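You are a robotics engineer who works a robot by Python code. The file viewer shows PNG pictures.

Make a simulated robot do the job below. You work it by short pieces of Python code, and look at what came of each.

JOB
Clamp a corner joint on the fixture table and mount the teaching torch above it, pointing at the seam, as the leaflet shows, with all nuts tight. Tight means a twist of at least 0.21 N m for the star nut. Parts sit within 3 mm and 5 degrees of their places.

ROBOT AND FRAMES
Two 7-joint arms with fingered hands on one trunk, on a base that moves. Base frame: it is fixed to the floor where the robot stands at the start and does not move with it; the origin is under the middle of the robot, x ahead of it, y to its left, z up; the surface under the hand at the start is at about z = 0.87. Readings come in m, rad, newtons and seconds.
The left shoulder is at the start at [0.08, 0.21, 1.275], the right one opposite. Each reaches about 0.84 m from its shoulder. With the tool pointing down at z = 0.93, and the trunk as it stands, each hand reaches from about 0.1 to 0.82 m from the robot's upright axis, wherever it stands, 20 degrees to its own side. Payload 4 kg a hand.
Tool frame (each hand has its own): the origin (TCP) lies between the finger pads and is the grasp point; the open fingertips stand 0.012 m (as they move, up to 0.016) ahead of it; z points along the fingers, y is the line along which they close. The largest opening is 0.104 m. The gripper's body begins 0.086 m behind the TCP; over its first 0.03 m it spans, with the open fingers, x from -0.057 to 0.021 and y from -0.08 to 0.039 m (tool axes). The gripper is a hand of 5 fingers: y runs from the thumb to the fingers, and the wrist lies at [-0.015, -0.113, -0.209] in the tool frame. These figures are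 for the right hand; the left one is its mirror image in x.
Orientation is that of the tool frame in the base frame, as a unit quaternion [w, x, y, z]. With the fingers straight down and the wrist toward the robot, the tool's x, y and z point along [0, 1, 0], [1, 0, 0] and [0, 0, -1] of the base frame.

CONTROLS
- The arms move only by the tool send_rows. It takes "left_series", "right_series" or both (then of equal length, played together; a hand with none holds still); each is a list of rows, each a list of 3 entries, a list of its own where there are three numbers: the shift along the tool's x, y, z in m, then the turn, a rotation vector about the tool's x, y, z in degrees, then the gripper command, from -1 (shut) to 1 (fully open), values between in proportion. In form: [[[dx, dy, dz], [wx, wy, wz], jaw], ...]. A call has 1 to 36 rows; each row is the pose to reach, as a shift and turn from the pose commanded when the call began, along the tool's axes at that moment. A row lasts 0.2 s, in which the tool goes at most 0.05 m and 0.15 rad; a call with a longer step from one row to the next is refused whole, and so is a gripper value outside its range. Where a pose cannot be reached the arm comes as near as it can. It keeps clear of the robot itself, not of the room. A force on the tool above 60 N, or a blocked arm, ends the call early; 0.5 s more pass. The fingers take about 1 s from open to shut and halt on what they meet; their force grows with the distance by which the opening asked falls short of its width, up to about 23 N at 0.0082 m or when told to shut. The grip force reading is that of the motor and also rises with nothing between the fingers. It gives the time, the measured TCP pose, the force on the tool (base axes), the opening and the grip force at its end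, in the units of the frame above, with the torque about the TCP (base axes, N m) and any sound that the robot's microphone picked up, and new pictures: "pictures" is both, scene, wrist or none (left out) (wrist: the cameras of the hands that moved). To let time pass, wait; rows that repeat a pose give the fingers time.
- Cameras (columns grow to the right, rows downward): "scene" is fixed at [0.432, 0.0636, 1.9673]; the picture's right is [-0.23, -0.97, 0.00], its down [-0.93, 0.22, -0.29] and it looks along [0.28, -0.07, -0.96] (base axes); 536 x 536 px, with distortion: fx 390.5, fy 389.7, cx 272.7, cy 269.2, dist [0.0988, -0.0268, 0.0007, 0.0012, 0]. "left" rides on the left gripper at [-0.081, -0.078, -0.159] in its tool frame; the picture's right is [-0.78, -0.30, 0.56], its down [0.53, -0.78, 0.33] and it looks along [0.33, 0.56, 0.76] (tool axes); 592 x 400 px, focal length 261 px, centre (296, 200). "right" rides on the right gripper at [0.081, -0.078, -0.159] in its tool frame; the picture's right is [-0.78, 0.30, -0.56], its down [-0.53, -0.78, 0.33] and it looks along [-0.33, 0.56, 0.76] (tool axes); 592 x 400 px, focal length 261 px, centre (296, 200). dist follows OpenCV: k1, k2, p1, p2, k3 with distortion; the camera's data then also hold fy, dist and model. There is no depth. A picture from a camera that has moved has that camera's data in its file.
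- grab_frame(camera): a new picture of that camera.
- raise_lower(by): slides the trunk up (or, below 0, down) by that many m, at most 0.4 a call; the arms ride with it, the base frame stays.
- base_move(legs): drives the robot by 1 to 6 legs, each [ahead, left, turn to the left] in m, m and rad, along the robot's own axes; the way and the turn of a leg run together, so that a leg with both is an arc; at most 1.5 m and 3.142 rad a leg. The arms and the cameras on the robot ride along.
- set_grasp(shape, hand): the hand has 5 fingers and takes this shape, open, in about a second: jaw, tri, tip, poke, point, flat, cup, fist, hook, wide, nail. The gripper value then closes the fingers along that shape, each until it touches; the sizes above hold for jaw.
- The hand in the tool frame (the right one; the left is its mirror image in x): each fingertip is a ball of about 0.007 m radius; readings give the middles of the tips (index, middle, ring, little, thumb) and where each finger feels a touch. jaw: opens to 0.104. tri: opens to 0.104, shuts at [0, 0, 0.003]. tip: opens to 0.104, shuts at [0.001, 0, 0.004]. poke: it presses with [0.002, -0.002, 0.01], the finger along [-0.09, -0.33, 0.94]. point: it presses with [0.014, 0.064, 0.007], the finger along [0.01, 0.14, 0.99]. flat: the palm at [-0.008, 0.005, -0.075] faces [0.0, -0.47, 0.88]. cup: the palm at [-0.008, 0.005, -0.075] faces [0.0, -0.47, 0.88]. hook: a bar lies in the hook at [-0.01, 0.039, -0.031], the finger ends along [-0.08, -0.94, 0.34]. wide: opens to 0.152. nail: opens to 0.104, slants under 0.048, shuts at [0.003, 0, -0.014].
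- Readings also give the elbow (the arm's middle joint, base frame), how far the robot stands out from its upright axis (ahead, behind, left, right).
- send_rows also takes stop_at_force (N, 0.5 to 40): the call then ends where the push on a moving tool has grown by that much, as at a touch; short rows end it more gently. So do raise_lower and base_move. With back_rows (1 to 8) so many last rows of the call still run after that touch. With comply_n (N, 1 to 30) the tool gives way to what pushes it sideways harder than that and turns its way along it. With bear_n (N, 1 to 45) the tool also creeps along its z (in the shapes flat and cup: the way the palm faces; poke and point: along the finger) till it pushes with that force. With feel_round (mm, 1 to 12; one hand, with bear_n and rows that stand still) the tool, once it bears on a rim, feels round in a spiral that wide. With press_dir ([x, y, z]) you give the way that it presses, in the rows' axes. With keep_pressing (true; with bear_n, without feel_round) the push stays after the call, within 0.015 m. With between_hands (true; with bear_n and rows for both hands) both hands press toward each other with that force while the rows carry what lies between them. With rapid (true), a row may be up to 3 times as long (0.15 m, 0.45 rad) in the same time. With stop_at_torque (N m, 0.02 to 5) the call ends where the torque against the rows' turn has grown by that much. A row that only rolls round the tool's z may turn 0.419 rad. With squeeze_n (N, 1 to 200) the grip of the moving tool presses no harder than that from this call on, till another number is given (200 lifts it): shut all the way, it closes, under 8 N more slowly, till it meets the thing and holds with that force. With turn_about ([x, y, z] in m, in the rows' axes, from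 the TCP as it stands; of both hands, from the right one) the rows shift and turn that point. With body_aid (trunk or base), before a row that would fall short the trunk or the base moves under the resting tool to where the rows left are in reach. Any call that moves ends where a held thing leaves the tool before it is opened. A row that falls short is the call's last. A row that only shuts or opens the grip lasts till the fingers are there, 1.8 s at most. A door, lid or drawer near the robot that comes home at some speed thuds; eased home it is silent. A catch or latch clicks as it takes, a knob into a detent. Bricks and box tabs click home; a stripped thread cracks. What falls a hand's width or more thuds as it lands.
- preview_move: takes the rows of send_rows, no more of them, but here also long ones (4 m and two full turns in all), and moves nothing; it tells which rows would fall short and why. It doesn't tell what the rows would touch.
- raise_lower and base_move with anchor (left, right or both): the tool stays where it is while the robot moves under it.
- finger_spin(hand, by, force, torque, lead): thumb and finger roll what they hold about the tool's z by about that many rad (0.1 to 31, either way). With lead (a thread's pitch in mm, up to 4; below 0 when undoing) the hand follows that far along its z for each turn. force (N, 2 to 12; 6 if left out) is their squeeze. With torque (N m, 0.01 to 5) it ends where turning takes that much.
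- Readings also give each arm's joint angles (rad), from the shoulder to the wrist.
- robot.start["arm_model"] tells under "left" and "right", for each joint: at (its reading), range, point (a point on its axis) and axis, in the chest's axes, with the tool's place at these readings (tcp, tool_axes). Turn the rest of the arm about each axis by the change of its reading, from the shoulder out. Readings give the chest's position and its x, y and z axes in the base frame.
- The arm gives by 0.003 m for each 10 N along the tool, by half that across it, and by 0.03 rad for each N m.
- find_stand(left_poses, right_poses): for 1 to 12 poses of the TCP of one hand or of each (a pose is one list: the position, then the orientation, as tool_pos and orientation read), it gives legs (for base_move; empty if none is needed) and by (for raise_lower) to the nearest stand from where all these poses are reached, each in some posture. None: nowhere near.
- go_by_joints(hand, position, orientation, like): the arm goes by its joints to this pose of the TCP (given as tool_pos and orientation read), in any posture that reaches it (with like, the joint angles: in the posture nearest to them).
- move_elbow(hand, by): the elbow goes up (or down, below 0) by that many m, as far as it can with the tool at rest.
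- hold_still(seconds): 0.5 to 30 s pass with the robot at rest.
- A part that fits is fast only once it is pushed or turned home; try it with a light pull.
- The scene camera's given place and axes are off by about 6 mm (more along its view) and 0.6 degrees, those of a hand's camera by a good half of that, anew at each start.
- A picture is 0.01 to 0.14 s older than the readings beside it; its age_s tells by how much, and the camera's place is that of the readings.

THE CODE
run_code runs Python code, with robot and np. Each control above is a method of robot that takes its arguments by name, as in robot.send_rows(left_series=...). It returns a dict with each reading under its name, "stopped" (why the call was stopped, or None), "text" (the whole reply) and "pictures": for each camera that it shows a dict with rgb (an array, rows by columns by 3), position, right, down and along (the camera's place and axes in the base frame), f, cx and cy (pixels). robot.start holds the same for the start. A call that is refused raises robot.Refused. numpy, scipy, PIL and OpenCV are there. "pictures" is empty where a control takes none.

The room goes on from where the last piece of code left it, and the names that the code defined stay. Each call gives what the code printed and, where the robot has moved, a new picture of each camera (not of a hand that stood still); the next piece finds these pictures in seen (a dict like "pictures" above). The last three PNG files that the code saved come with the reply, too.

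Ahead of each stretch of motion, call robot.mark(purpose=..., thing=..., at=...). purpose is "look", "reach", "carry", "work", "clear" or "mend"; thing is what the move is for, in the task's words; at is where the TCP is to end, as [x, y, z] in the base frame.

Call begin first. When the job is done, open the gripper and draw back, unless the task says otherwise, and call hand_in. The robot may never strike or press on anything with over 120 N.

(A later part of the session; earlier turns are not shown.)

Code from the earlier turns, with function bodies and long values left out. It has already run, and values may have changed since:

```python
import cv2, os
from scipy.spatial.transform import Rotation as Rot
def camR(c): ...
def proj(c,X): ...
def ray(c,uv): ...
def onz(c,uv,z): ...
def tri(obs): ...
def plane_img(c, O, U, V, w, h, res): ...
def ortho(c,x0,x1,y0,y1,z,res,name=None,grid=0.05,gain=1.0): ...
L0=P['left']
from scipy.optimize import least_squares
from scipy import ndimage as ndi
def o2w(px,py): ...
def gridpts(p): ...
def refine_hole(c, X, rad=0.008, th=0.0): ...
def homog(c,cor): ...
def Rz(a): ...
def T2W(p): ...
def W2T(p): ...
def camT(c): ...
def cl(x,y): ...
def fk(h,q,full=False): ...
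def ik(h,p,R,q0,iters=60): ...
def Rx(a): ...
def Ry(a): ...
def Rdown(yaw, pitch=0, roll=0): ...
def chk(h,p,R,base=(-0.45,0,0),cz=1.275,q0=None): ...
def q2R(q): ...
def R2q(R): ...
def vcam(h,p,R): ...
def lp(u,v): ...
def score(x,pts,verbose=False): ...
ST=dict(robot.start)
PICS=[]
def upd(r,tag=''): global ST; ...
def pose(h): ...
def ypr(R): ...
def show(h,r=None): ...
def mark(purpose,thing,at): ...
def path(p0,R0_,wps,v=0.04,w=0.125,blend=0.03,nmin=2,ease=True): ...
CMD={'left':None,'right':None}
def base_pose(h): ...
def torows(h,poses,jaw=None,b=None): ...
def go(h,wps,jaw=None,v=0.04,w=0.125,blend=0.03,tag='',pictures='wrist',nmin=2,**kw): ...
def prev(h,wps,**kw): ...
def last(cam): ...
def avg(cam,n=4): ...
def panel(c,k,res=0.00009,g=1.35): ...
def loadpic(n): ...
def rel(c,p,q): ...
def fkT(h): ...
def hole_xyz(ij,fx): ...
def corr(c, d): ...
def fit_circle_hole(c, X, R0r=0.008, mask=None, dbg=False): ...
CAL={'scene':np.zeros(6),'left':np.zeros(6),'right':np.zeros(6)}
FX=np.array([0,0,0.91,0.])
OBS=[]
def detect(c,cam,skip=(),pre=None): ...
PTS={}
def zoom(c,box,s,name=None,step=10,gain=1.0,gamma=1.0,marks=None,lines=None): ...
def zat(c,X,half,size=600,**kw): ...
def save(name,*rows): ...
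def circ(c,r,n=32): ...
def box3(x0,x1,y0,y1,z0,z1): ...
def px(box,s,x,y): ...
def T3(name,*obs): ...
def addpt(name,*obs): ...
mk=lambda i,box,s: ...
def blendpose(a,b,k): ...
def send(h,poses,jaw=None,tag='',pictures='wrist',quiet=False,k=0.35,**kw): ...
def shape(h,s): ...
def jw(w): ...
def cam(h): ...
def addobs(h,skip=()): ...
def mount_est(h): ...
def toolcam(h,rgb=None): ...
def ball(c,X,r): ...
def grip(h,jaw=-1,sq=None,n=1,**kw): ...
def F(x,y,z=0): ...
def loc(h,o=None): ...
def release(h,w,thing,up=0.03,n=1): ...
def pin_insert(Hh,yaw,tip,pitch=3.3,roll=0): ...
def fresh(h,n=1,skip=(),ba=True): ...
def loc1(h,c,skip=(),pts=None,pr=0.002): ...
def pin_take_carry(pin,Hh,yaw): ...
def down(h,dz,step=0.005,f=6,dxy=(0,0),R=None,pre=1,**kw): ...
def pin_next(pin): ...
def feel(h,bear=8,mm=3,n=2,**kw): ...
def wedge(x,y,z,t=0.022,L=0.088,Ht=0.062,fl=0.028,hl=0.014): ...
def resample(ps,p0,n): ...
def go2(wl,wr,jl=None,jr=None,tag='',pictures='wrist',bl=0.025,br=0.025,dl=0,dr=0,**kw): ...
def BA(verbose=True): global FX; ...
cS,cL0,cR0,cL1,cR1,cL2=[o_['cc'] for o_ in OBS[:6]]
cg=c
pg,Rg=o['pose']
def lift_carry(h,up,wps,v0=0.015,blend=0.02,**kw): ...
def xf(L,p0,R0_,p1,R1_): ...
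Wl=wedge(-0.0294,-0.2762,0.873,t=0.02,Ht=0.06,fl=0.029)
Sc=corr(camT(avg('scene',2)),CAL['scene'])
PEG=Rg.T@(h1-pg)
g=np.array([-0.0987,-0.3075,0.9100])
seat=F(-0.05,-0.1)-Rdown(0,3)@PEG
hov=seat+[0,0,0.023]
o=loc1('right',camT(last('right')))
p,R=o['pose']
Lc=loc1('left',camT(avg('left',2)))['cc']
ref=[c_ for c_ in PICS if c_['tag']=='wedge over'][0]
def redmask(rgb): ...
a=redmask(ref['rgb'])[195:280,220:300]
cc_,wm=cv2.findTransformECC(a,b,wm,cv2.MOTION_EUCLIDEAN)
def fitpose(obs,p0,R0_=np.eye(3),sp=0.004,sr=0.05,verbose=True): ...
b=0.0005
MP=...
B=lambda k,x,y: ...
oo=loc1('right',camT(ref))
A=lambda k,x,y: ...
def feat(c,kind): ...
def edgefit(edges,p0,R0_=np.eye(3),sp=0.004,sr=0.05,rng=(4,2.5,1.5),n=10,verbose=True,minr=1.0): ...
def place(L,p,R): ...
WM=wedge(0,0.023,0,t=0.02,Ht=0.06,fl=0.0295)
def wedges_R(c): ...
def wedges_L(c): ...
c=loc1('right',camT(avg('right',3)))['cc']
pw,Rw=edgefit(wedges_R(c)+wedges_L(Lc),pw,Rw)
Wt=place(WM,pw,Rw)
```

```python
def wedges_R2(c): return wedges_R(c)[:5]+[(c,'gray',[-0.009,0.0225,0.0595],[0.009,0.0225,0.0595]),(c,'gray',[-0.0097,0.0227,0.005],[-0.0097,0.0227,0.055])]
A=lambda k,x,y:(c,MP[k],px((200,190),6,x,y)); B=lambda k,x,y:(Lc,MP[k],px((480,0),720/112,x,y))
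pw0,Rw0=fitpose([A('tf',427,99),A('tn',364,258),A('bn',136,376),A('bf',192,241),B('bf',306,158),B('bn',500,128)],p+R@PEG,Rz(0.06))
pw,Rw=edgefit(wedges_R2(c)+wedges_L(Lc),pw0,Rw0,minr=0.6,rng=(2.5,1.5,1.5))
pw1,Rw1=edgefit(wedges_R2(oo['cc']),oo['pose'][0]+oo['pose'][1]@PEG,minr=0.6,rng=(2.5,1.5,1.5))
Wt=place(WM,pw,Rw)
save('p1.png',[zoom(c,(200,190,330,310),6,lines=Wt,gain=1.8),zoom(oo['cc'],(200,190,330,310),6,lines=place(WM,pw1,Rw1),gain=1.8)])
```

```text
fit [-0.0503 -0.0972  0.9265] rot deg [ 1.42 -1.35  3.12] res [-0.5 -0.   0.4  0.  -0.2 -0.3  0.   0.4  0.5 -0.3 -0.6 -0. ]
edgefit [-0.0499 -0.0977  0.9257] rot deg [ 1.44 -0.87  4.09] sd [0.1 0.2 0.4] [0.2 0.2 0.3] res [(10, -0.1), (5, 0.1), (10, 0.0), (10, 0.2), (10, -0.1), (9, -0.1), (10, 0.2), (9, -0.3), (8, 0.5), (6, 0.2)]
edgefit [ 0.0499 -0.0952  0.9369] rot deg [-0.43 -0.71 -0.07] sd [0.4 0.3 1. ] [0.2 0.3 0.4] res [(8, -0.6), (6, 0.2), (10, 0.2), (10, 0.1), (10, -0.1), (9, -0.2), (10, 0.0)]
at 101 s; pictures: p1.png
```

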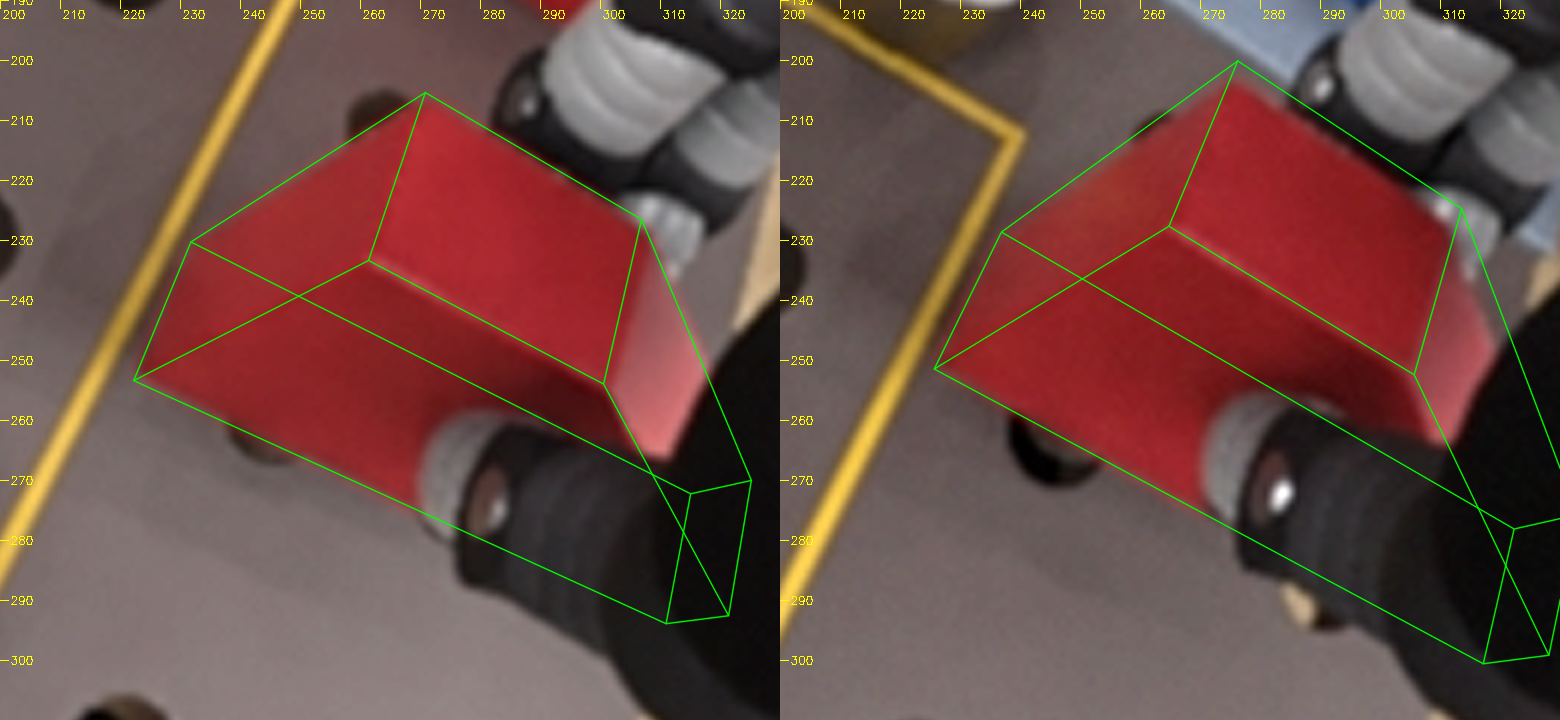

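```python
def retarget(p,R,po,Ro,pt,Rt):
    D=Rt@Ro.T; return pt+D@(p-po),D@R
p,R=o['pose']; CMD['right']=(p,R)
Rw=Rot.from_rotvec(np.radians([1.3,-0.6,3.9])).as_matrix()
p1,R1_=retarget(p,R,pw,Rw,F(-0.05,-0.1,0.021),Rz(FX[3])); print(p1-p,ypr(R1_))
ps=[(p1,R1_),(p1,R1_)]+[(p1-[0,0,0.025*k/5],R1_) for k in range(1,6)]
send('right',ps,stop_at_force=7,tag='wedge2 in')
o=loc1('right',camT(last('right'))); c=o['cc']
Lc=loc1('left',camT(avg('left',2)))['cc']
Wt=place(WM,F(-0.05,-0.1),np.eye(3))
save('p1.png',[zoom(c,(200,190,330,310),6,lines=Wt,gain=1.8),zoom(Lc,(480,0,592,112),720/112,gain=1.6,lines=Wt)[:720]])
```

```text
[ 0.0014 -0.0016  0.0019] [-3.9257  2.1411 -1.3271]
t102.9 right p [-0.0454 -0.11    0.9481] ypr [-3.4  2.4 -1.1] F [ 0.6 -0.2 -0.6] M [-0.    0.03  0.08] w 0.0119 gf 23.2 q [ 0.66 -0.   -1.13  2.14 -0.34 -1.52  0.43] stop: stopped in row 7 (right hand): the force on the tool changed by as much as was asked; the commanded pose now lies on the row's line, as far along as the tool got
    right_touch: [[0.01, 0.0077, 0.0044], [-0.0072, 0.0091, 0.0043], -, -, [0.0001, -0.0118, 0.0027]] | right joints allow a turn about the tool's z of: [0.698, -4.363] | stopped in row 7 (right hand): the force on the tool changed by as much as was asked; the commanded pose now lies on the row's line, as far along as the tool got
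    meas-cmd mm [ 1.5 -0.3  6. ]  fk-cmd [-1.   1.2  7. ]
  loc1 n=11 [-0.0458 -0.1096  0.9457] [-3.52  2.39 -1.06] d [ 1.5  0.5  1.1  0.6 -0.3 -1.4]
  loc1 n=20 [0.0305 0.1881 1.0074] [-40.03   0.25  -0.25] d [ 0.4 -0.5 -0.1 -0.6  0.4 -0.3]
at 103 s; pictures: scene, right, p1.png
```

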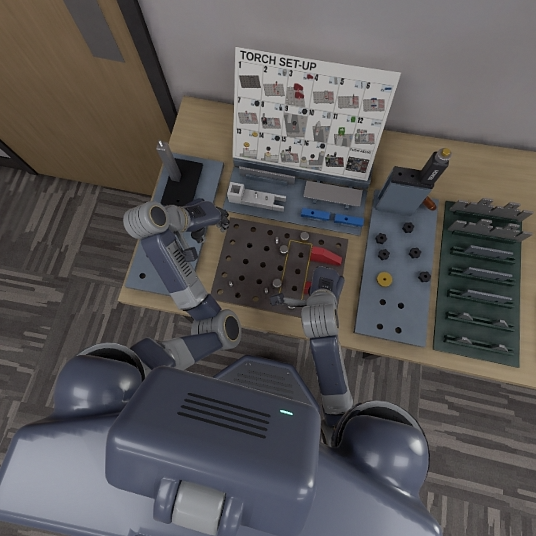

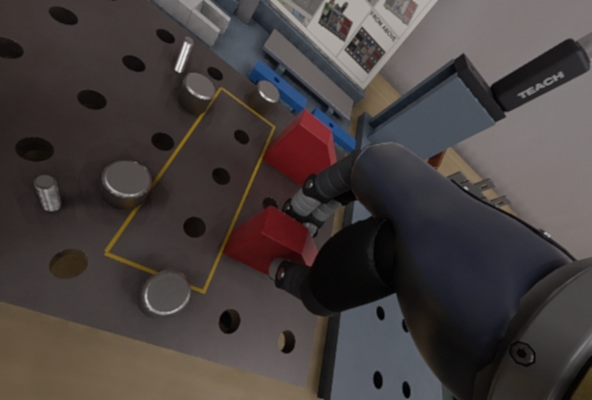

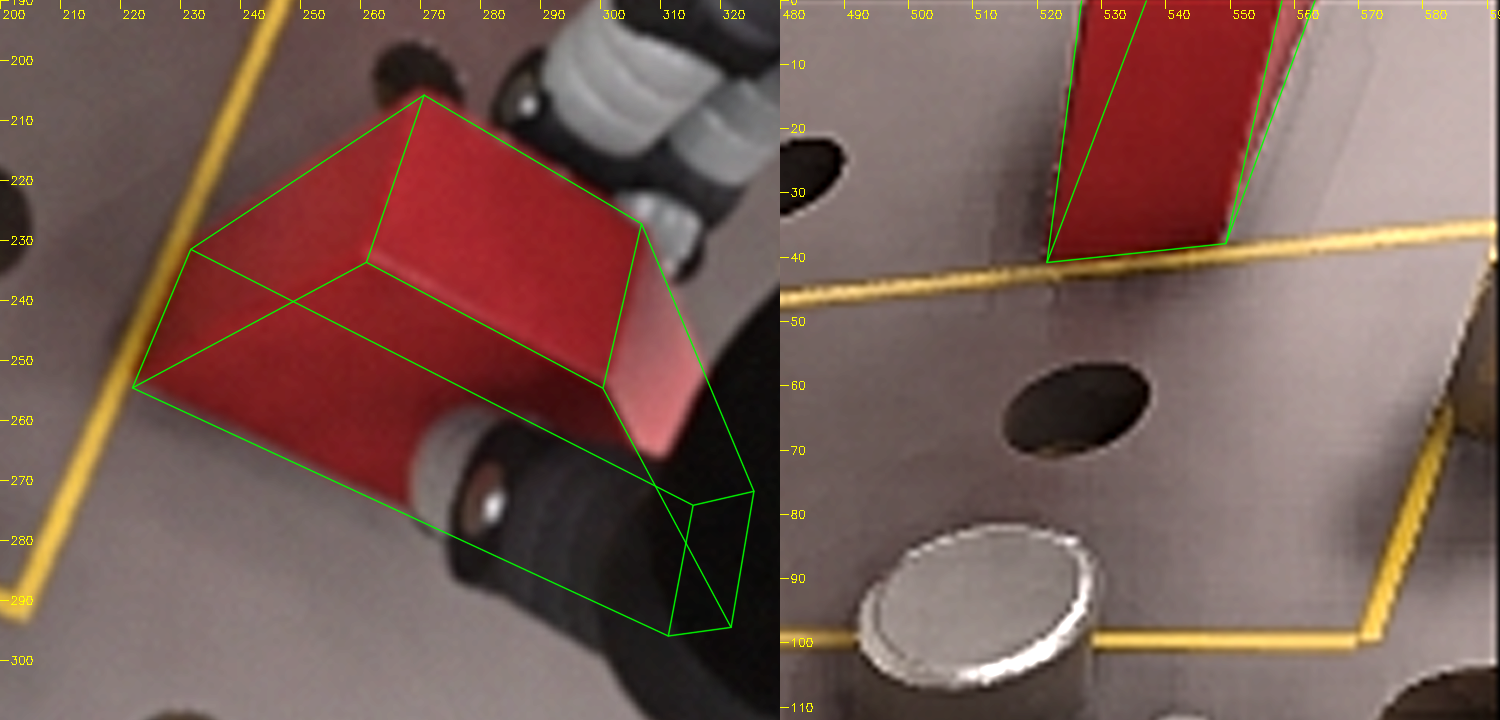

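```python
CMD['right']=(o['pose'][0],CMD['right'][1])
cRa=oo['cc']; cLa=Lc; cLb=OBS[7]['cc']; cLc=OBS[16]['cc']
PL=box3(0.2519,0.3069,-0.198,-0.024,0.8752-0.005,0.8752)
save('p1.png',[zoom(cRa,(170,40,370,180),4,lines=PL,gain=1.8),zoom(cLa,(250,0,400,140),4,lines=PL,gain=1.4)],[zoom(cLb,(240,70,400,210),4,gain=1.4,lines=PL),zoom(cL2,(440,180,592,320),4,gain=1.4,lines=PL)])
save('p2.png',zoom(cLa,(230,70,340,230),8,gain=1.5))
save('p3.png',zoom(cRa,(130,0,270,120),9,gain=2.0))
```

```text
at 103 s; pictures: p1.png, p2.png, p3.png
```

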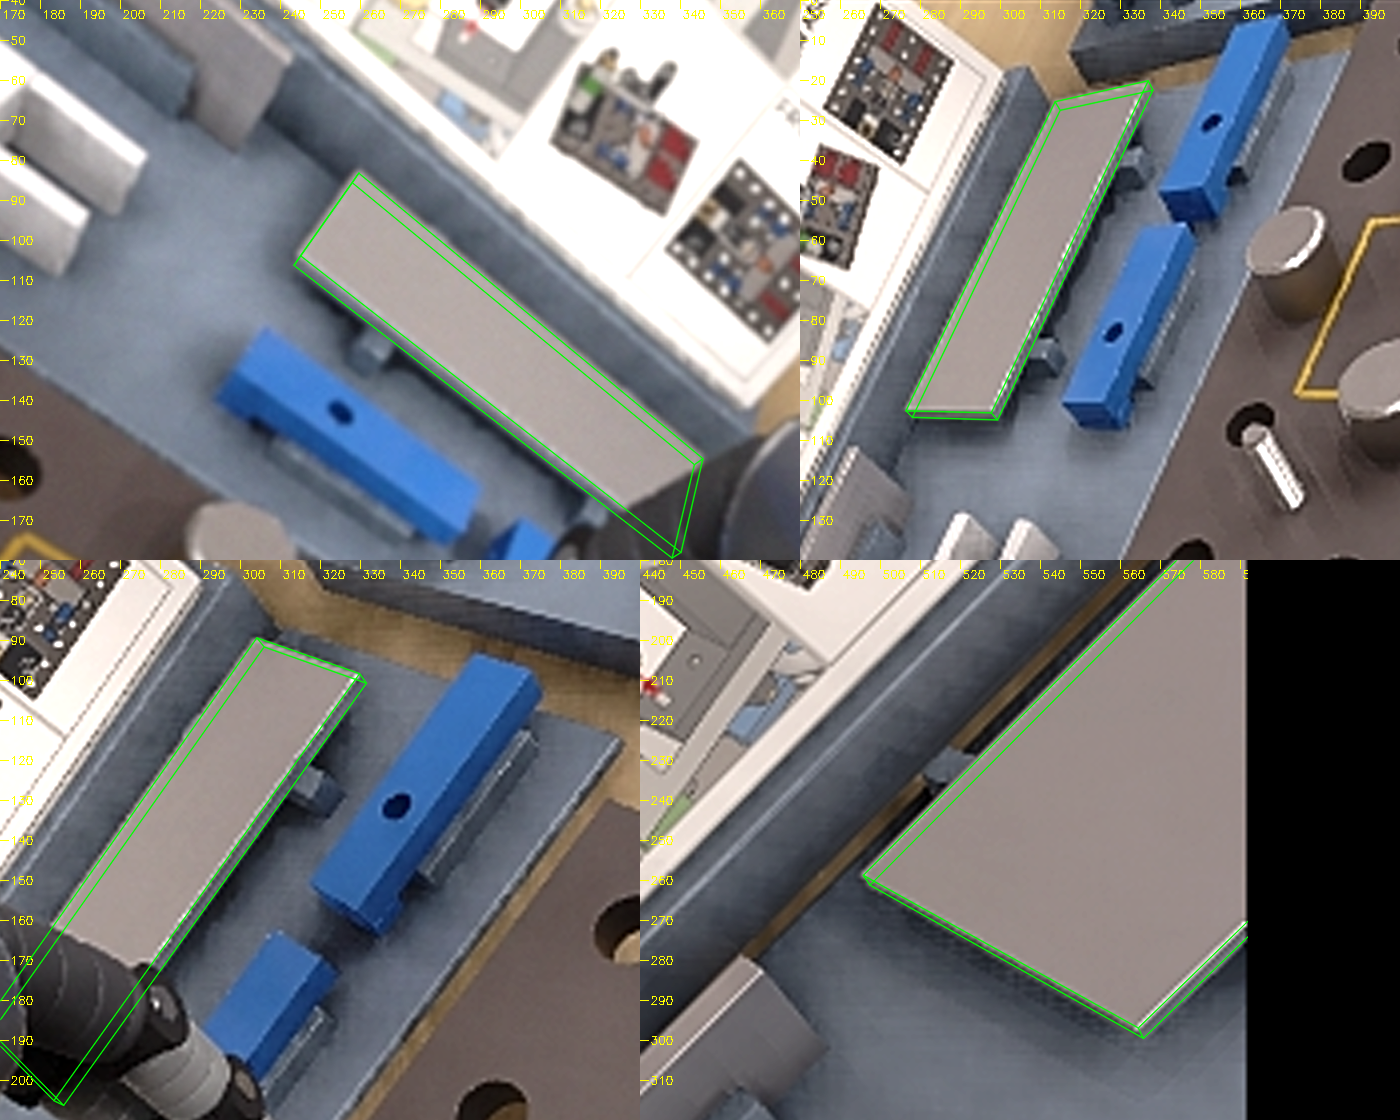

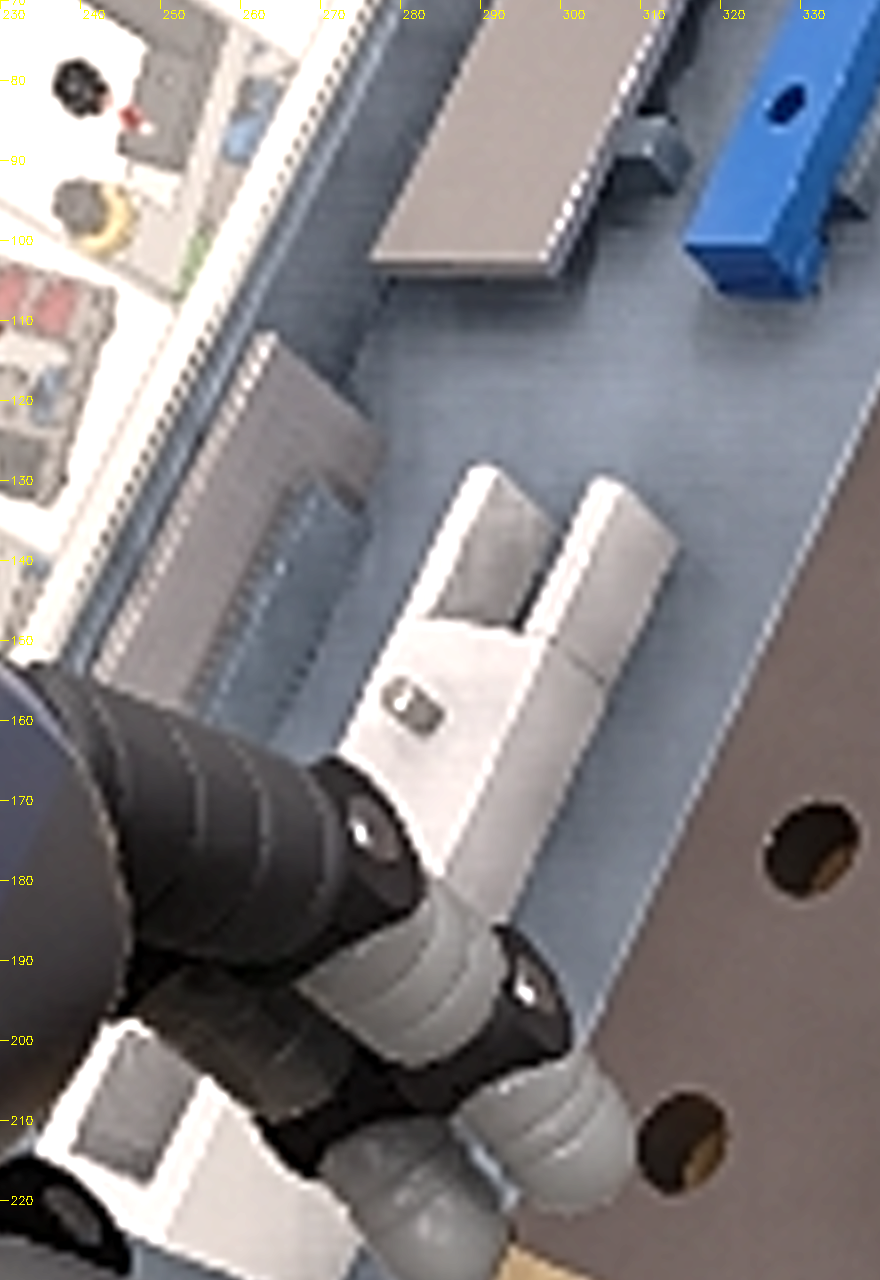

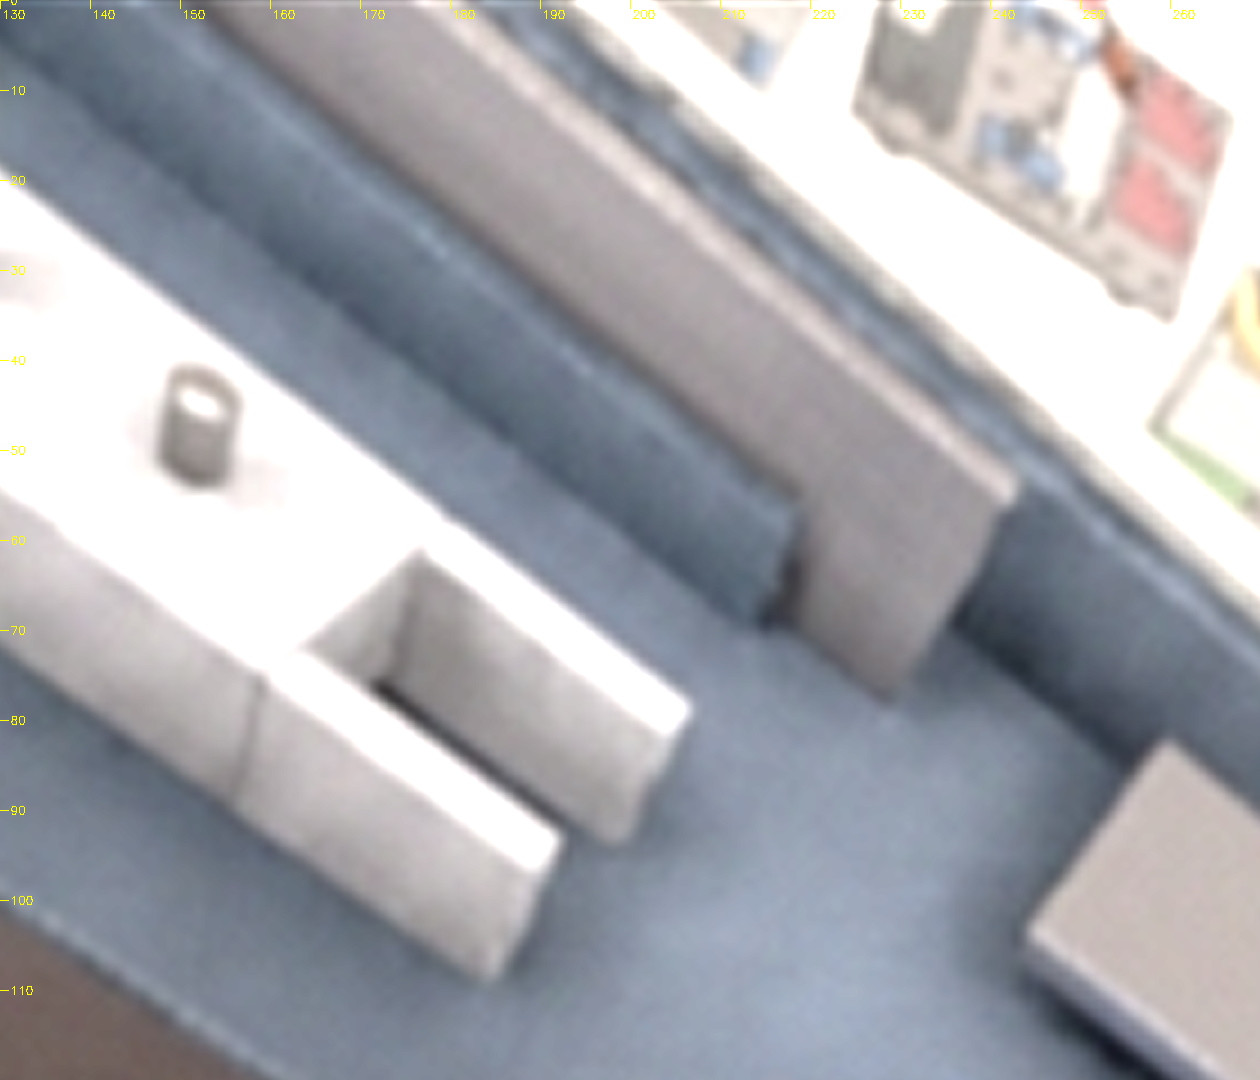

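```python
def trixz(name,*obs):
    A=[];b=[]
    for c,uv in obs:
        d=ray(c,np.array(uv,float))[0]; n=np.array([d[2],-d[0]]); n/=np.linalg.norm(n); A.append(n); b.append(n@c['position'][[0,2]])
    x,*_=np.linalg.lstsq(np.array(A),np.array(b),rcond=None); print(name,x,np.round((np.array(A)@x-b)*1000,1)); return x
R_=lambda x,y:(cRa,px((130,0),9,x,y)); L_=lambda x,y:(cLa,px((230,70),8,x,y)); D_=lambda x,y:(cL2,px((330,150),5,x,y))
u1=T3('up top R front',R_(1008,500),L_(274,337),D_(701,659))
print(onz(*D_(682,644),u1[2]))
T3('up bot R front',R_(890,703),L_(388,440),D_(783,762))
T3('rail top R',R_(790,520),L_(322,485),D_(692,818))
print('left end',onz(cL1,px((294,127),5.738,80,256),u1[2]),onz(cL0,px((298,5),7.447,170,234),u1[2]),onz(cS,px((217,162),9.459,207,45),u1[2]))
trixz('stand top front',R_(1150,565),L_(250,290),D_(800,335),(cS,px((294,170),9.459,350,68)))
trixz('leaflet bottom',R_(1130,465),L_(200,345),D_(700,425))
print(onz(*D_(930,400),0.870),onz(*D_(800,520),0.852),onz(*D_(800,545),0.856))
save('p1.png',zoom(cL2,(430,230,592,330),9,gain=1.5,lines=PL[:2]))
```

```text
up top R front [0.2956 0.0123 0.8988] [[0.1, 0.2], [-0.2, 0.0], [0.3, 0.2]]
[0.3    0.012  0.8988]
up bot R front [0.2935 0.0131 0.8587] [[0.2, -0.0], [-0.2, 0.3], [0.7, 0.0]]
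rail top R [0.2885 0.0348 0.8764] [[0.7, 1.2], [-1.0, -0.1], [0.5, 1.6]]
left end [0.2969 0.1861 0.8988] [0.2949 0.1835 0.8988] [0.2978 0.1857 0.8988]
stand top front [0.3298 0.885 ] [-0.9  0.7  3.5 -3.3]
leaflet bottom [0.3304 0.893 ] [ 1.4 -1.5  0.1]
[ 0.3151 -0.0611  0.87  ] [ 0.3265 -0.0317  0.852 ] [ 0.3208 -0.0259  0.856 ]
at 103 s; pictures: p1.png
```

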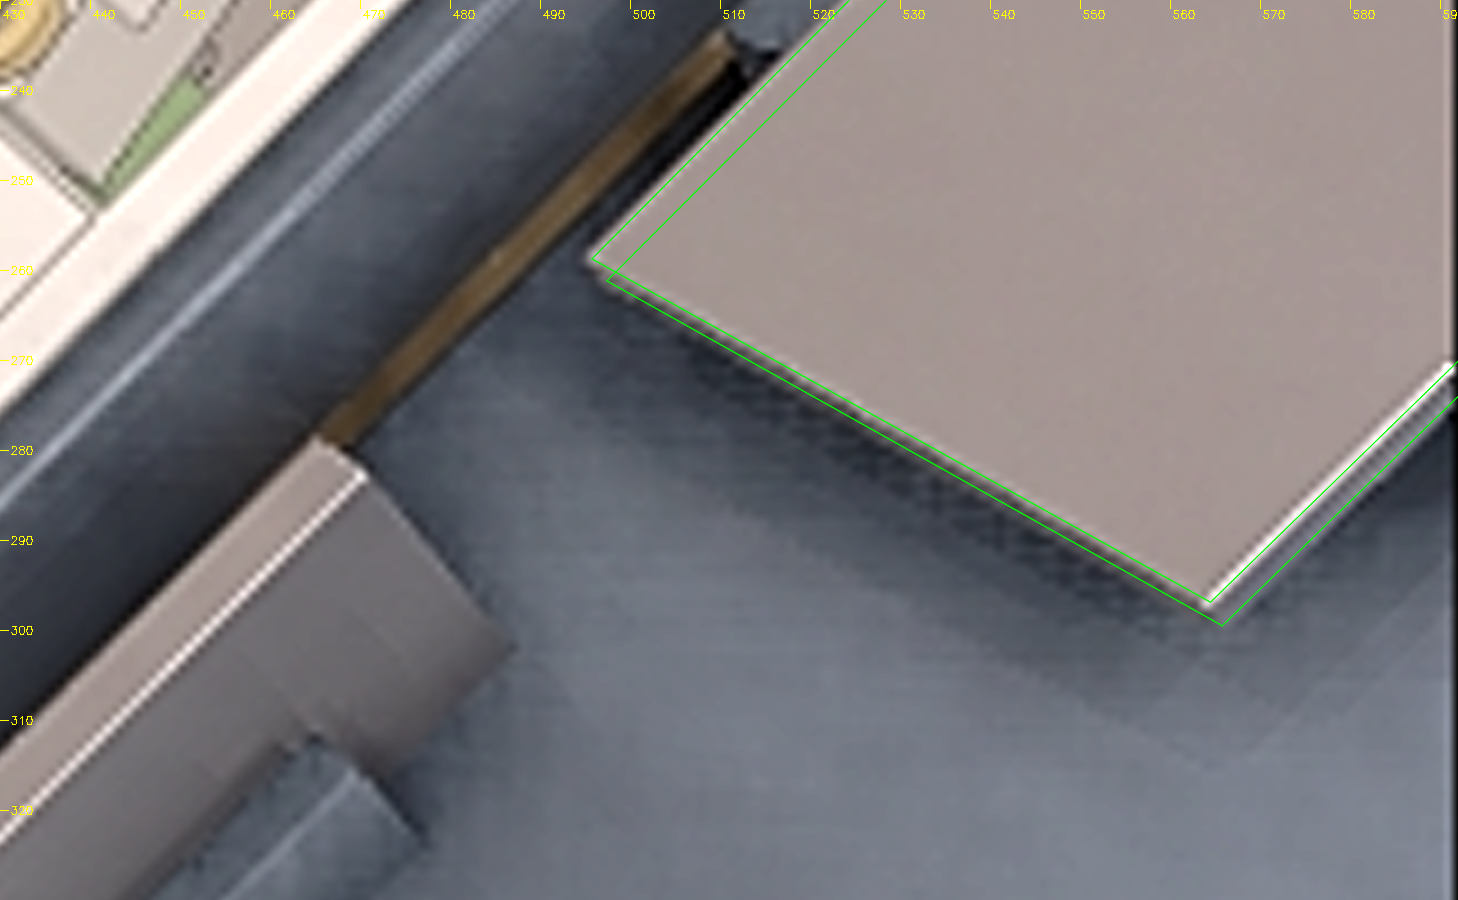

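```python
def onx(c,uv,x):
    D=ray(c,np.array(uv,float))[0]; return c['position']+D*(x-c['position'][0])/D[0]
tcl=toolcam('left')
for nm,uv in (('w43 DIP',(296.3,194)),('w43 PIP',(275.5,174)),('w50 DIP',(294.5,191.3)),('w50 PIP',(275.5,172)),('thumb IP',(317,296.5))):
    print(nm,[onx(tcl,uv,x) for x in (-0.016,-0.019)])
a=zoom(dict(tcl,rgb=L0['rgb']),(200,140,310,220),7,gain=1.6)
b=zoom(dict(tcl,rgb=[c_ for c_ in PICS if c_['tag']=='hover pin0'][0]['rgb']),(200,150,320,260),6.4,gain=1.8)
save('p1.png',[a,b[:560]],b)
sp=[c_ for c_ in PICS if c_['cam']=='scene']
s5=corr(camT(loadpic('005_scene')),CAL['scene']); 
save('p2.png',[zoom(cS,(415,245,485,345),7,gain=1.5),zoom(Sc,(180,190,250,290),7,gain=1.5)])
```

```text
w43 DIP [array([-0.016 ,  0.0349, -0.0103]), array([-0.019 ,  0.0296, -0.0173])]
w43 PIP [array([-0.016 ,  0.0433, -0.0325]), array([-0.019 ,  0.0376, -0.0385])]
w50 DIP [array([-0.016 ,  0.0369, -0.0116]), array([-0.019 ,  0.0315, -0.0186])]
w50 PIP [array([-0.016 ,  0.0459, -0.0314]), array([-0.019 ,  0.04  , -0.0375])]
thumb IP [array([-0.016 , -0.0452, -0.0335]), array([-0.019 , -0.0468, -0.0395])]
at 103 s; pictures: p1.png, p2.png
```

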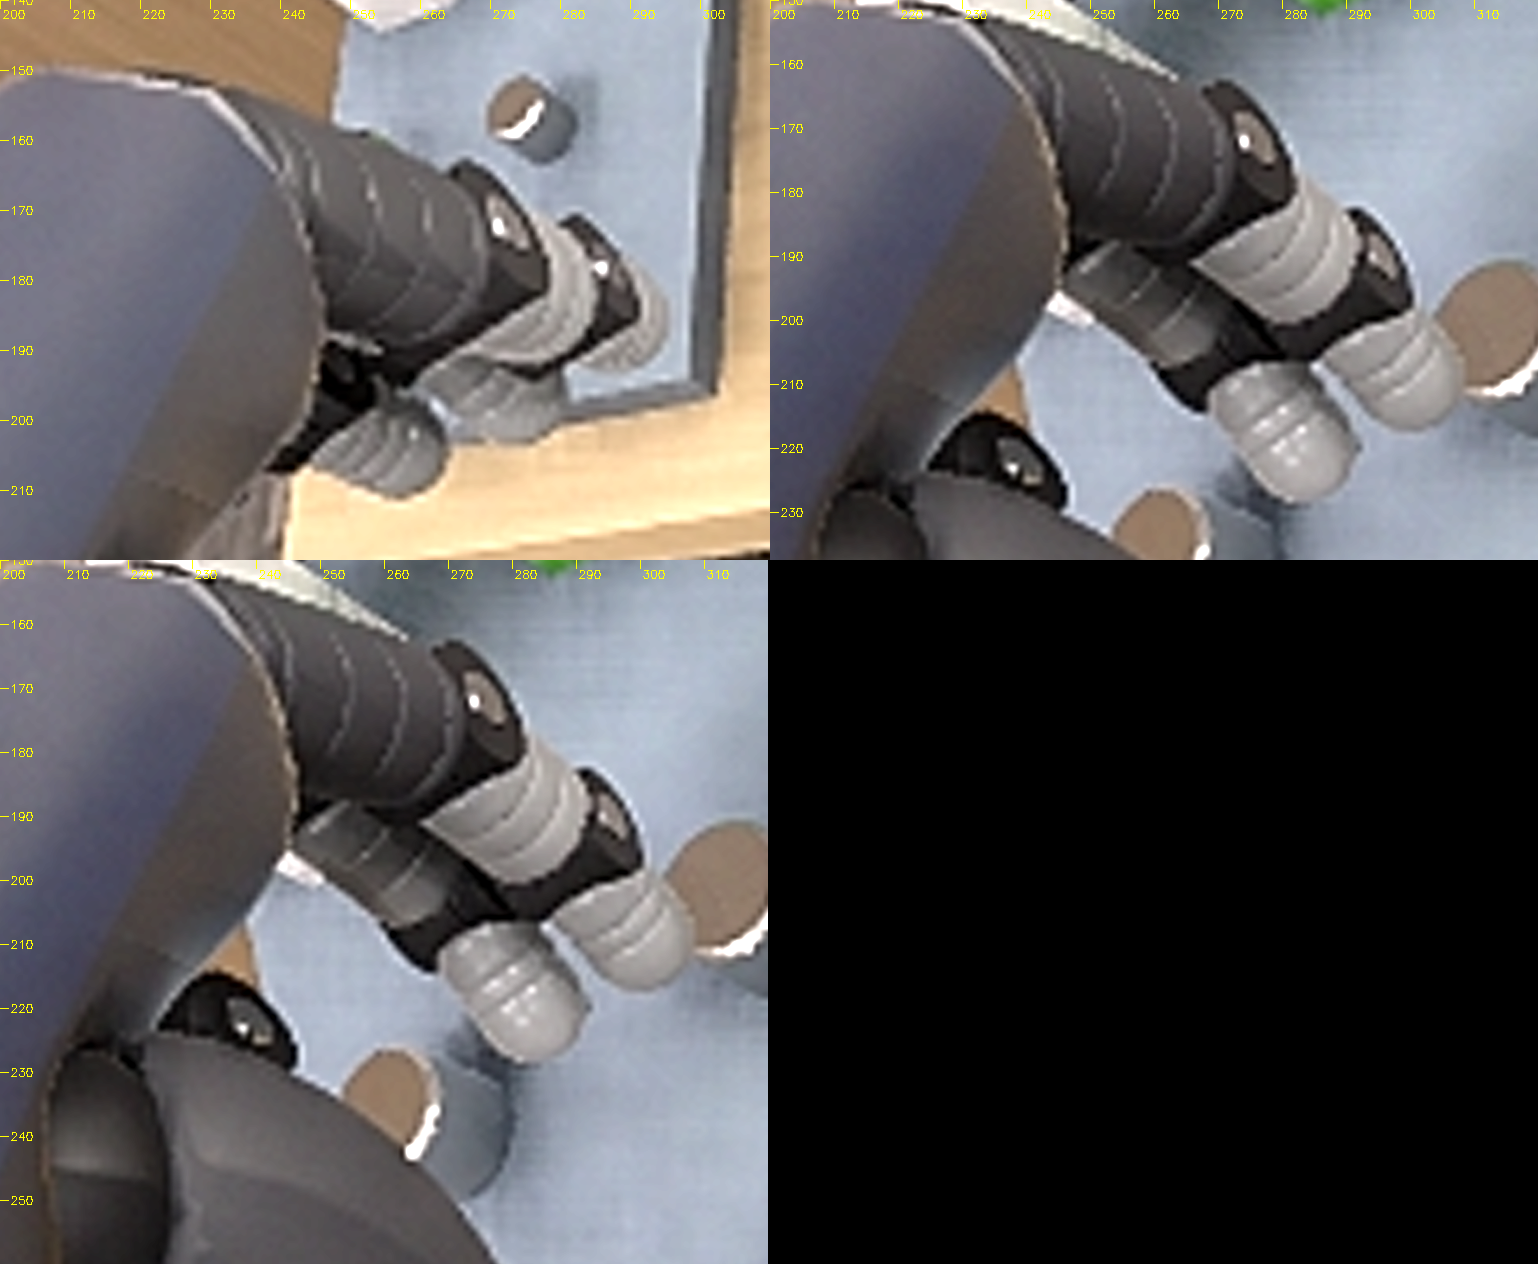

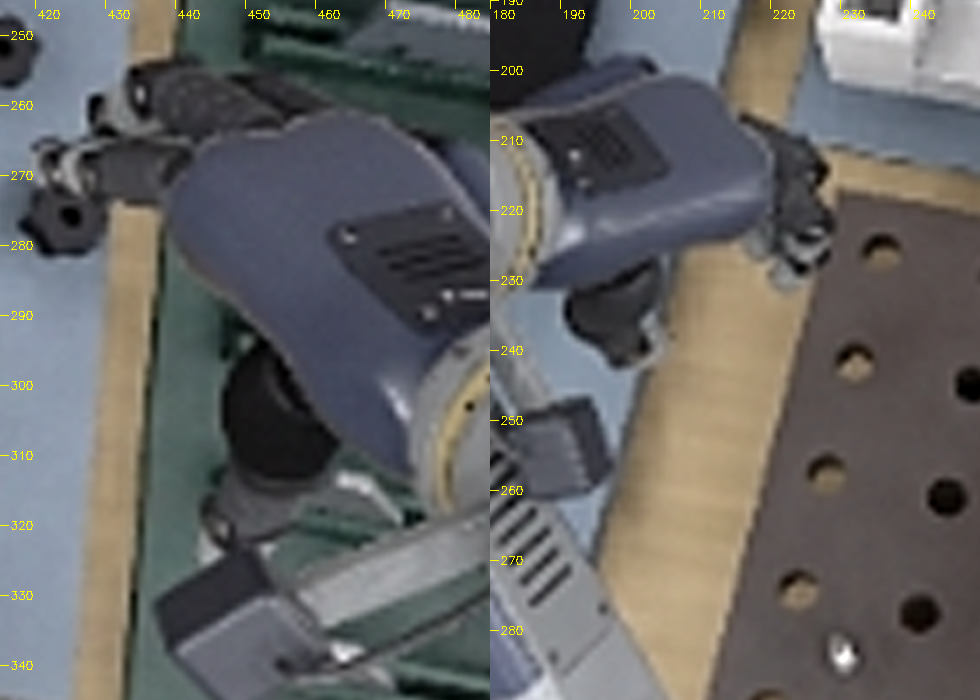

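```python
p,R=base_pose('right'); mark('clear','red angle block',p+[0.01,0,0.065])
ps=[(p,R)]+path(p,R,[(p+[0,0,0.045],R),(p+[0.012,0,0.068],Rdown(0,2))],blend=0.01)
send('right',ps,jaw=jw(0.044),pictures='none')
PC=np.array([0.2794,-0.111,0.8727])
mark('reach','flat plate',PC)
shape('right','tip')
hov=PC+[-0.003,0,0.035]
wps=[(np.array([0.10,-0.11,1.01]),Rdown(0,2)),(hov+[-0.025,0,0.04],Rdown(0,2)),(hov,Rdown(0,2))]
prev('right',wps)
go('right',wps,jaw=jw(0.064),tag='plate hover')
print(ST['right_fingertips'],ST['chest position'])
c=cam('right'); Lc=loc1('left',camT(avg('left',2)))['cc']; tc=toolcam('right')
p,R=pose('right'); f=p+np.array(ST['right_fingertips'])@R.T
save('p1.png',[zoom(c,(140,120,400,340),3.5,lines=PL[:2],gain=1.8),zoom(Lc,(240,0,350,110),7,gain=1.4,lines=[ball(Lc,a,0.007) for a in f[[0,4]]])])
```

```text
t105.5 right p [-0.0334 -0.1095  1.0158] ypr [-0.3  2.  -0.3] F [ 0.7 -0.2 -0.8] M [ 0.   -0.01 -0.01] w 0.0437 gf 0.1 q [ 0.48  0.41 -1.01  2.2  -0.03 -1.84  0.58] stop: None
    right joints allow a turn about the tool's z of: [0.349, -4.189]
    meas-cmd mm [0.4 0.1 2.1]  fk-cmd [-2.6  1.1  3.1]
tip 0.0988 [[0.0006, 0.0586, 0.0023], [-0.0092, -0.0033, -0.0448], [-0.025, -0.0068, -0.0553], [-0.0362, -0.0079, -0.0623], [0.0006, -0.0588, 0.0018]]
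11 every row is in reach
right fingertips at the last pose, as now bent (base frame): [[1.0, -0.275, 0.908], [0.939, -0.256, 0.951], [0.929, -0.269, 0.962], [0.923, -0.278, 0.969], [0.894, -0.225, 0.904]]
t109.0 right p [ 0.2744 -0.1112  0.9073] ypr [-0.5  1.9 -0.4] F [-1.1 -0.1  1.1] M [0. 0. 0.] w 0.0651 gf 0.1 q [ 0.06  1.01 -0.73  0.69  0.3  -0.94  0.48] stop: None
    right joints allow a turn about the tool's z of: [0.698, -0.873]
    meas-cmd mm [-2.  -0.2 -0.4]  fk-cmd [-3.6  0.4  1.5]
[[0.0001, 0.0381, 0.0044], [-0.0096, -0.0039, -0.0469], [-0.025, -0.0068, -0.0553], [-0.0359, -0.0076, -0.0623], [-0.0002, -0.0399, 0.0037]] [0.3416, 0.1524, 1.2741]
  loc1 n=21 [0.0304 0.1881 1.0076] [-40.03   0.26  -0.22] d [ 0.3 -0.5 -0.1 -0.5  0.5 -0.4]
at 109 s; pictures: scene, right, p1.png
```

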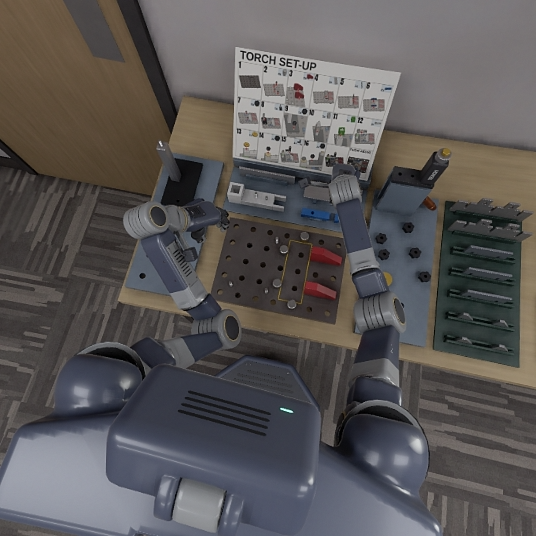

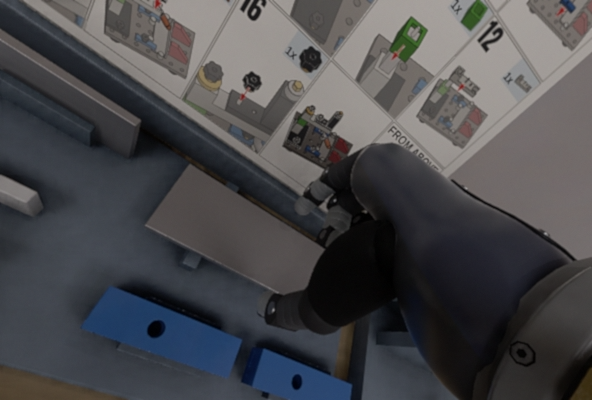

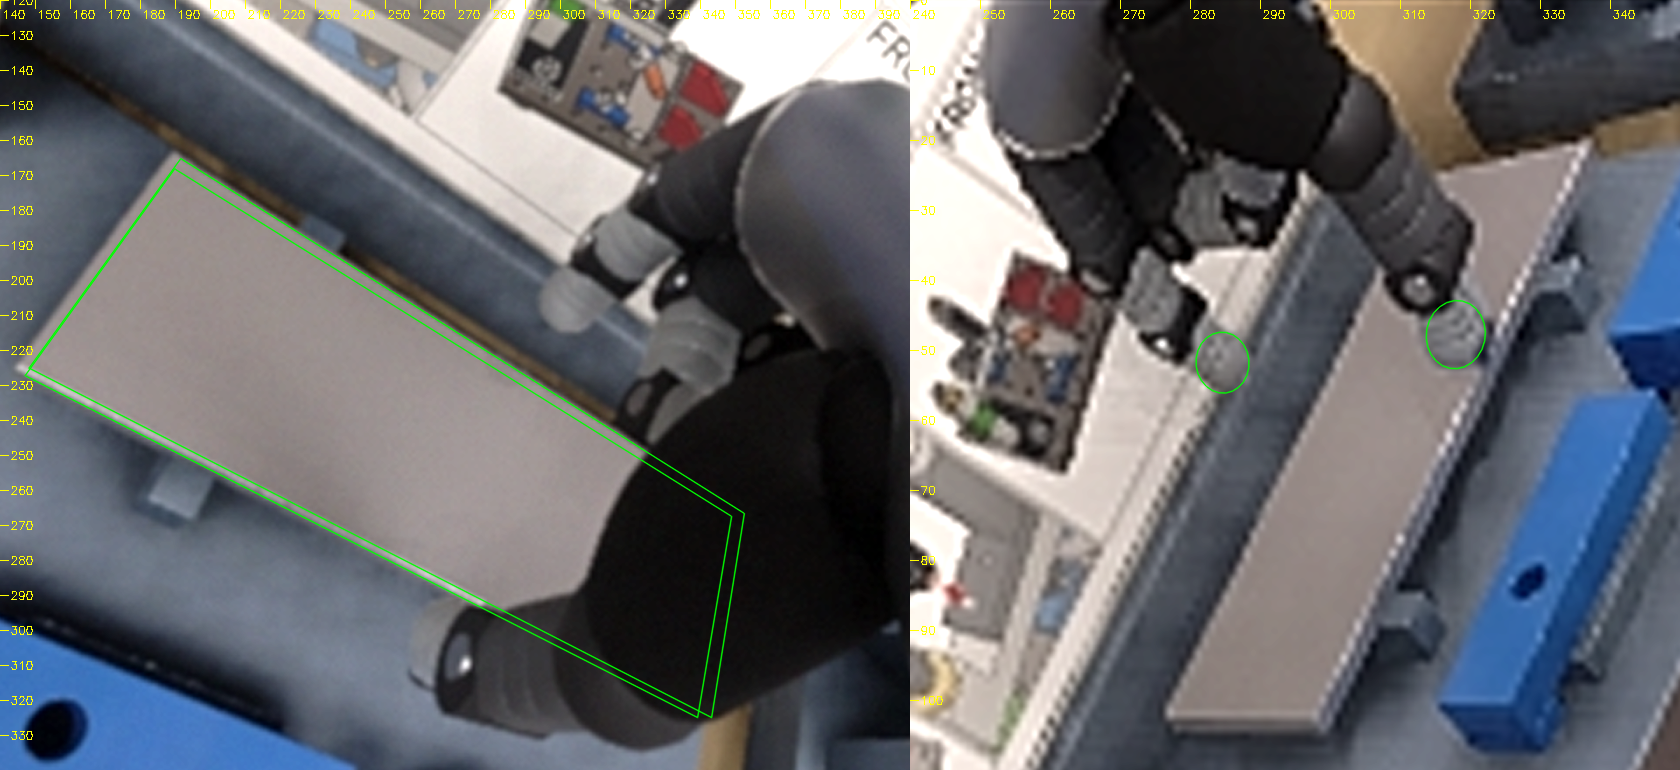

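```python
def ony(c,uv,y):
    D=ray(c,np.array(uv,float))[0]; return c['position']+D*(y-c['position'][1])/D[1]
for nm,uv in (('DIP',(275.8,49.2)),('DIP outer',(273.5,49)),('PIP outer',(263.5,39.5)),('MCP outer',(251,15))):
    print(nm,ony(Lc,uv,-0.111+(0.009 if nm=='DIP' else 0)))
cr=camT(avg('right',3))
Z=lambda x,y:px((140,120),3.5,x,y)
o=loc1('right',cr,pts=[(PTS['plFL'],Z(175,153)),(PTS['plNL'],Z(17,366)),(PTS['cl1'],Z(56,730)),(PTS['cl2'],np.array([296.5,381.7]))]); c=o['cc']
for k in('plFL','plNL','cl1','cl2'): print(k,proj(c,PTS[k]))
trixz('stand top front',(c,Z(430,165)),(Lc,px((240,0),7,1180-910,440)),(cL2,px((430,230),9,240,290)))
trixz('leaflet bottom',(c,Z(450,145)),(Lc,px((240,0),7,1160-910,440)),(cL2,px((430,230),9,200,218)))
print('stand foot',onz(c,Z(190,135),0.853),onz(cL2,px((430,230),9,500,245),0.853))
save('p1.png',zoom(c,(60,260,380,400),5,gain=1.8,marks=[PTS['cl1'],PTS['cl2']]))
```

```text
DIP [ 0.3155 -0.102   0.921 ]
DIP outer [ 0.3334 -0.111   0.9143]
PIP outer [ 0.3393 -0.111   0.9374]
MCP outer [ 0.3238 -0.111   0.9845]
  loc1 n=0 [ 0.2749 -0.1111  0.9054] [-0.43  1.74 -0.18] d [ 0.9  0.6  1.2  0.2 -0.2  0.1]
plFL [189.7368 164.1662]
plNL [145.351  223.9517]
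cl1 [155.7977 328.8962]
cl2 [296.5416 381.5588]
stand top front [0.317  0.9038] [ 3.7 -1.2 -2.6]
leaflet bottom [0.3254 0.9038] [ 3.4 -1.2 -2.3]
stand foot [ 0.3279 -0.0233  0.853 ] [ 0.3269 -0.026   0.853 ]
at 109 s; pictures: p1.png
```

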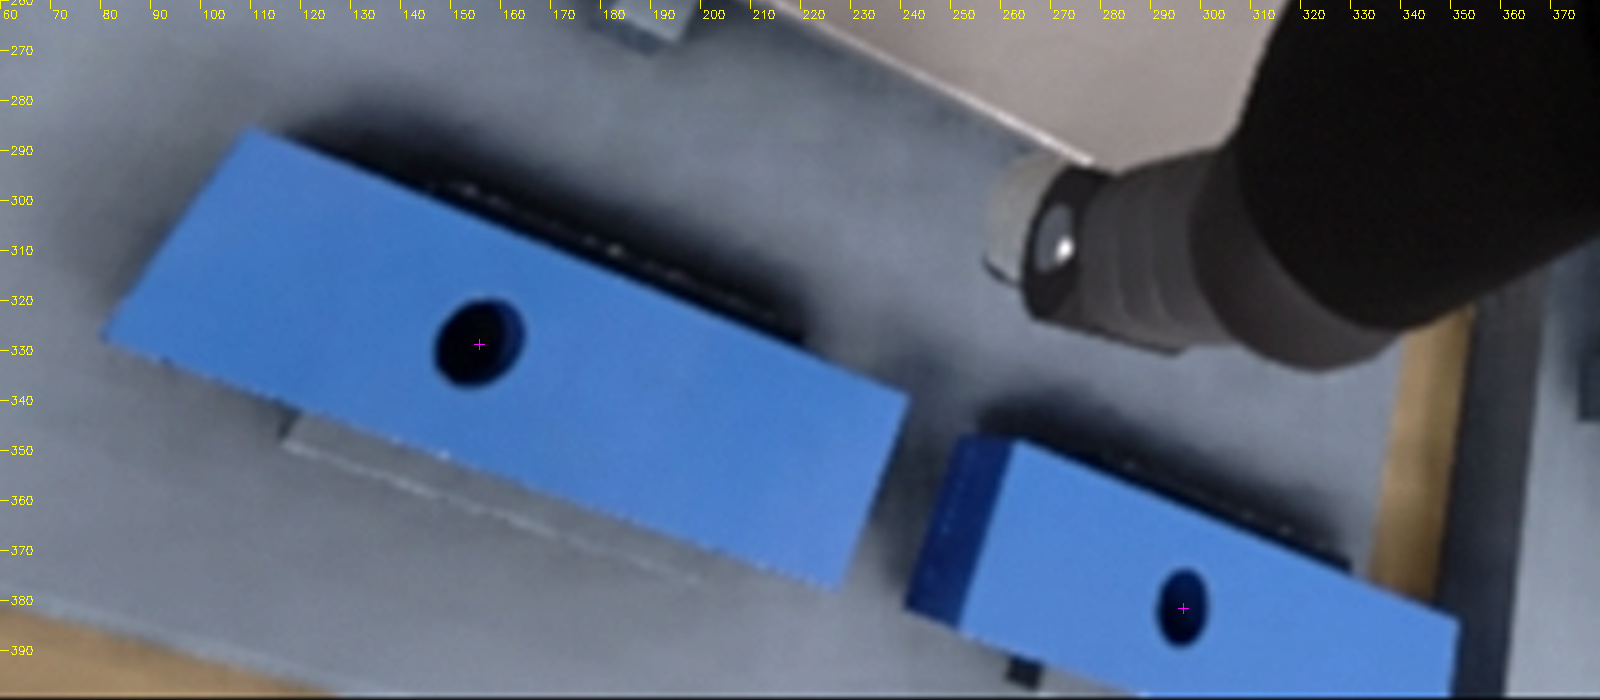

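```python
CMD['right']=(o['pose'][0],blendpose(CMD['right'],o['pose'],0.5)[1])
R=Rdown(0,1); it=R@np.array([0.0,0.0381,0.0044])
A=np.array([0.3160,-0.111,0.8778])-it; B=np.array([0.3105,-0.111,0.8745])-it; C=np.array([0.3085,-0.111,0.8722])-it
p,R0_=base_pose('right')
ps=[(np.array([A[0],A[1],p[2]-0.006]),R),(A+[0,0,0.01],R),(A+[0,0,0.004],R),(A,R),(B,R),(C,R)]
send('right',ps,stop_at_force=5,tag='plate in')
cr=camT(last('right')); Lc=loc1('left',camT(avg('left',2)))['cc']; c=cam('right')
p,R=pose('right'); f=p+np.array(ST['right_fingertips'])@R.T; print(f[[0,4]])
save('p1.png',[zoom(c,(140,120,400,340),3.5,lines=PL[:2],gain=1.8,marks=[PTS['cl1']]),zoom(Lc,(250,10,360,120),7,gain=1.4,lines=[ball(Lc,a,0.007) for a in f[[0,4]]]+PL[1:2])])
```

```text
t111.0 right p [ 0.2711 -0.1129  0.8771] ypr [0.1 1.2 0. ] F [ 1.6 -0.3  0.2] M [ 0.   -0.01  0.  ] w 0.0674 gf 0.1 q [ 0.05  0.98 -0.72  0.63  0.3  -0.86  0.46] stop: None
    right_touch: [[0.0002, 0.0358, 0.004], -, -, -, -] | right joints allow a turn about the tool's z of: [0.698, -0.698]
    meas-cmd mm [ 0.7 -1.9  1.2]  fk-cmd [-0.6 -1.2  4. ]
  loc1 n=20 [0.0306 0.1881 1.0075] [-40.03   0.25  -0.25] d [ 0.4 -0.6 -0.1 -0.5  0.4 -0.2]
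[[ 0.3116 -0.1125  0.8744]
 [ 0.2313 -0.1131  0.8725]]
at 111 s; pictures: scene, right, p1.png
```

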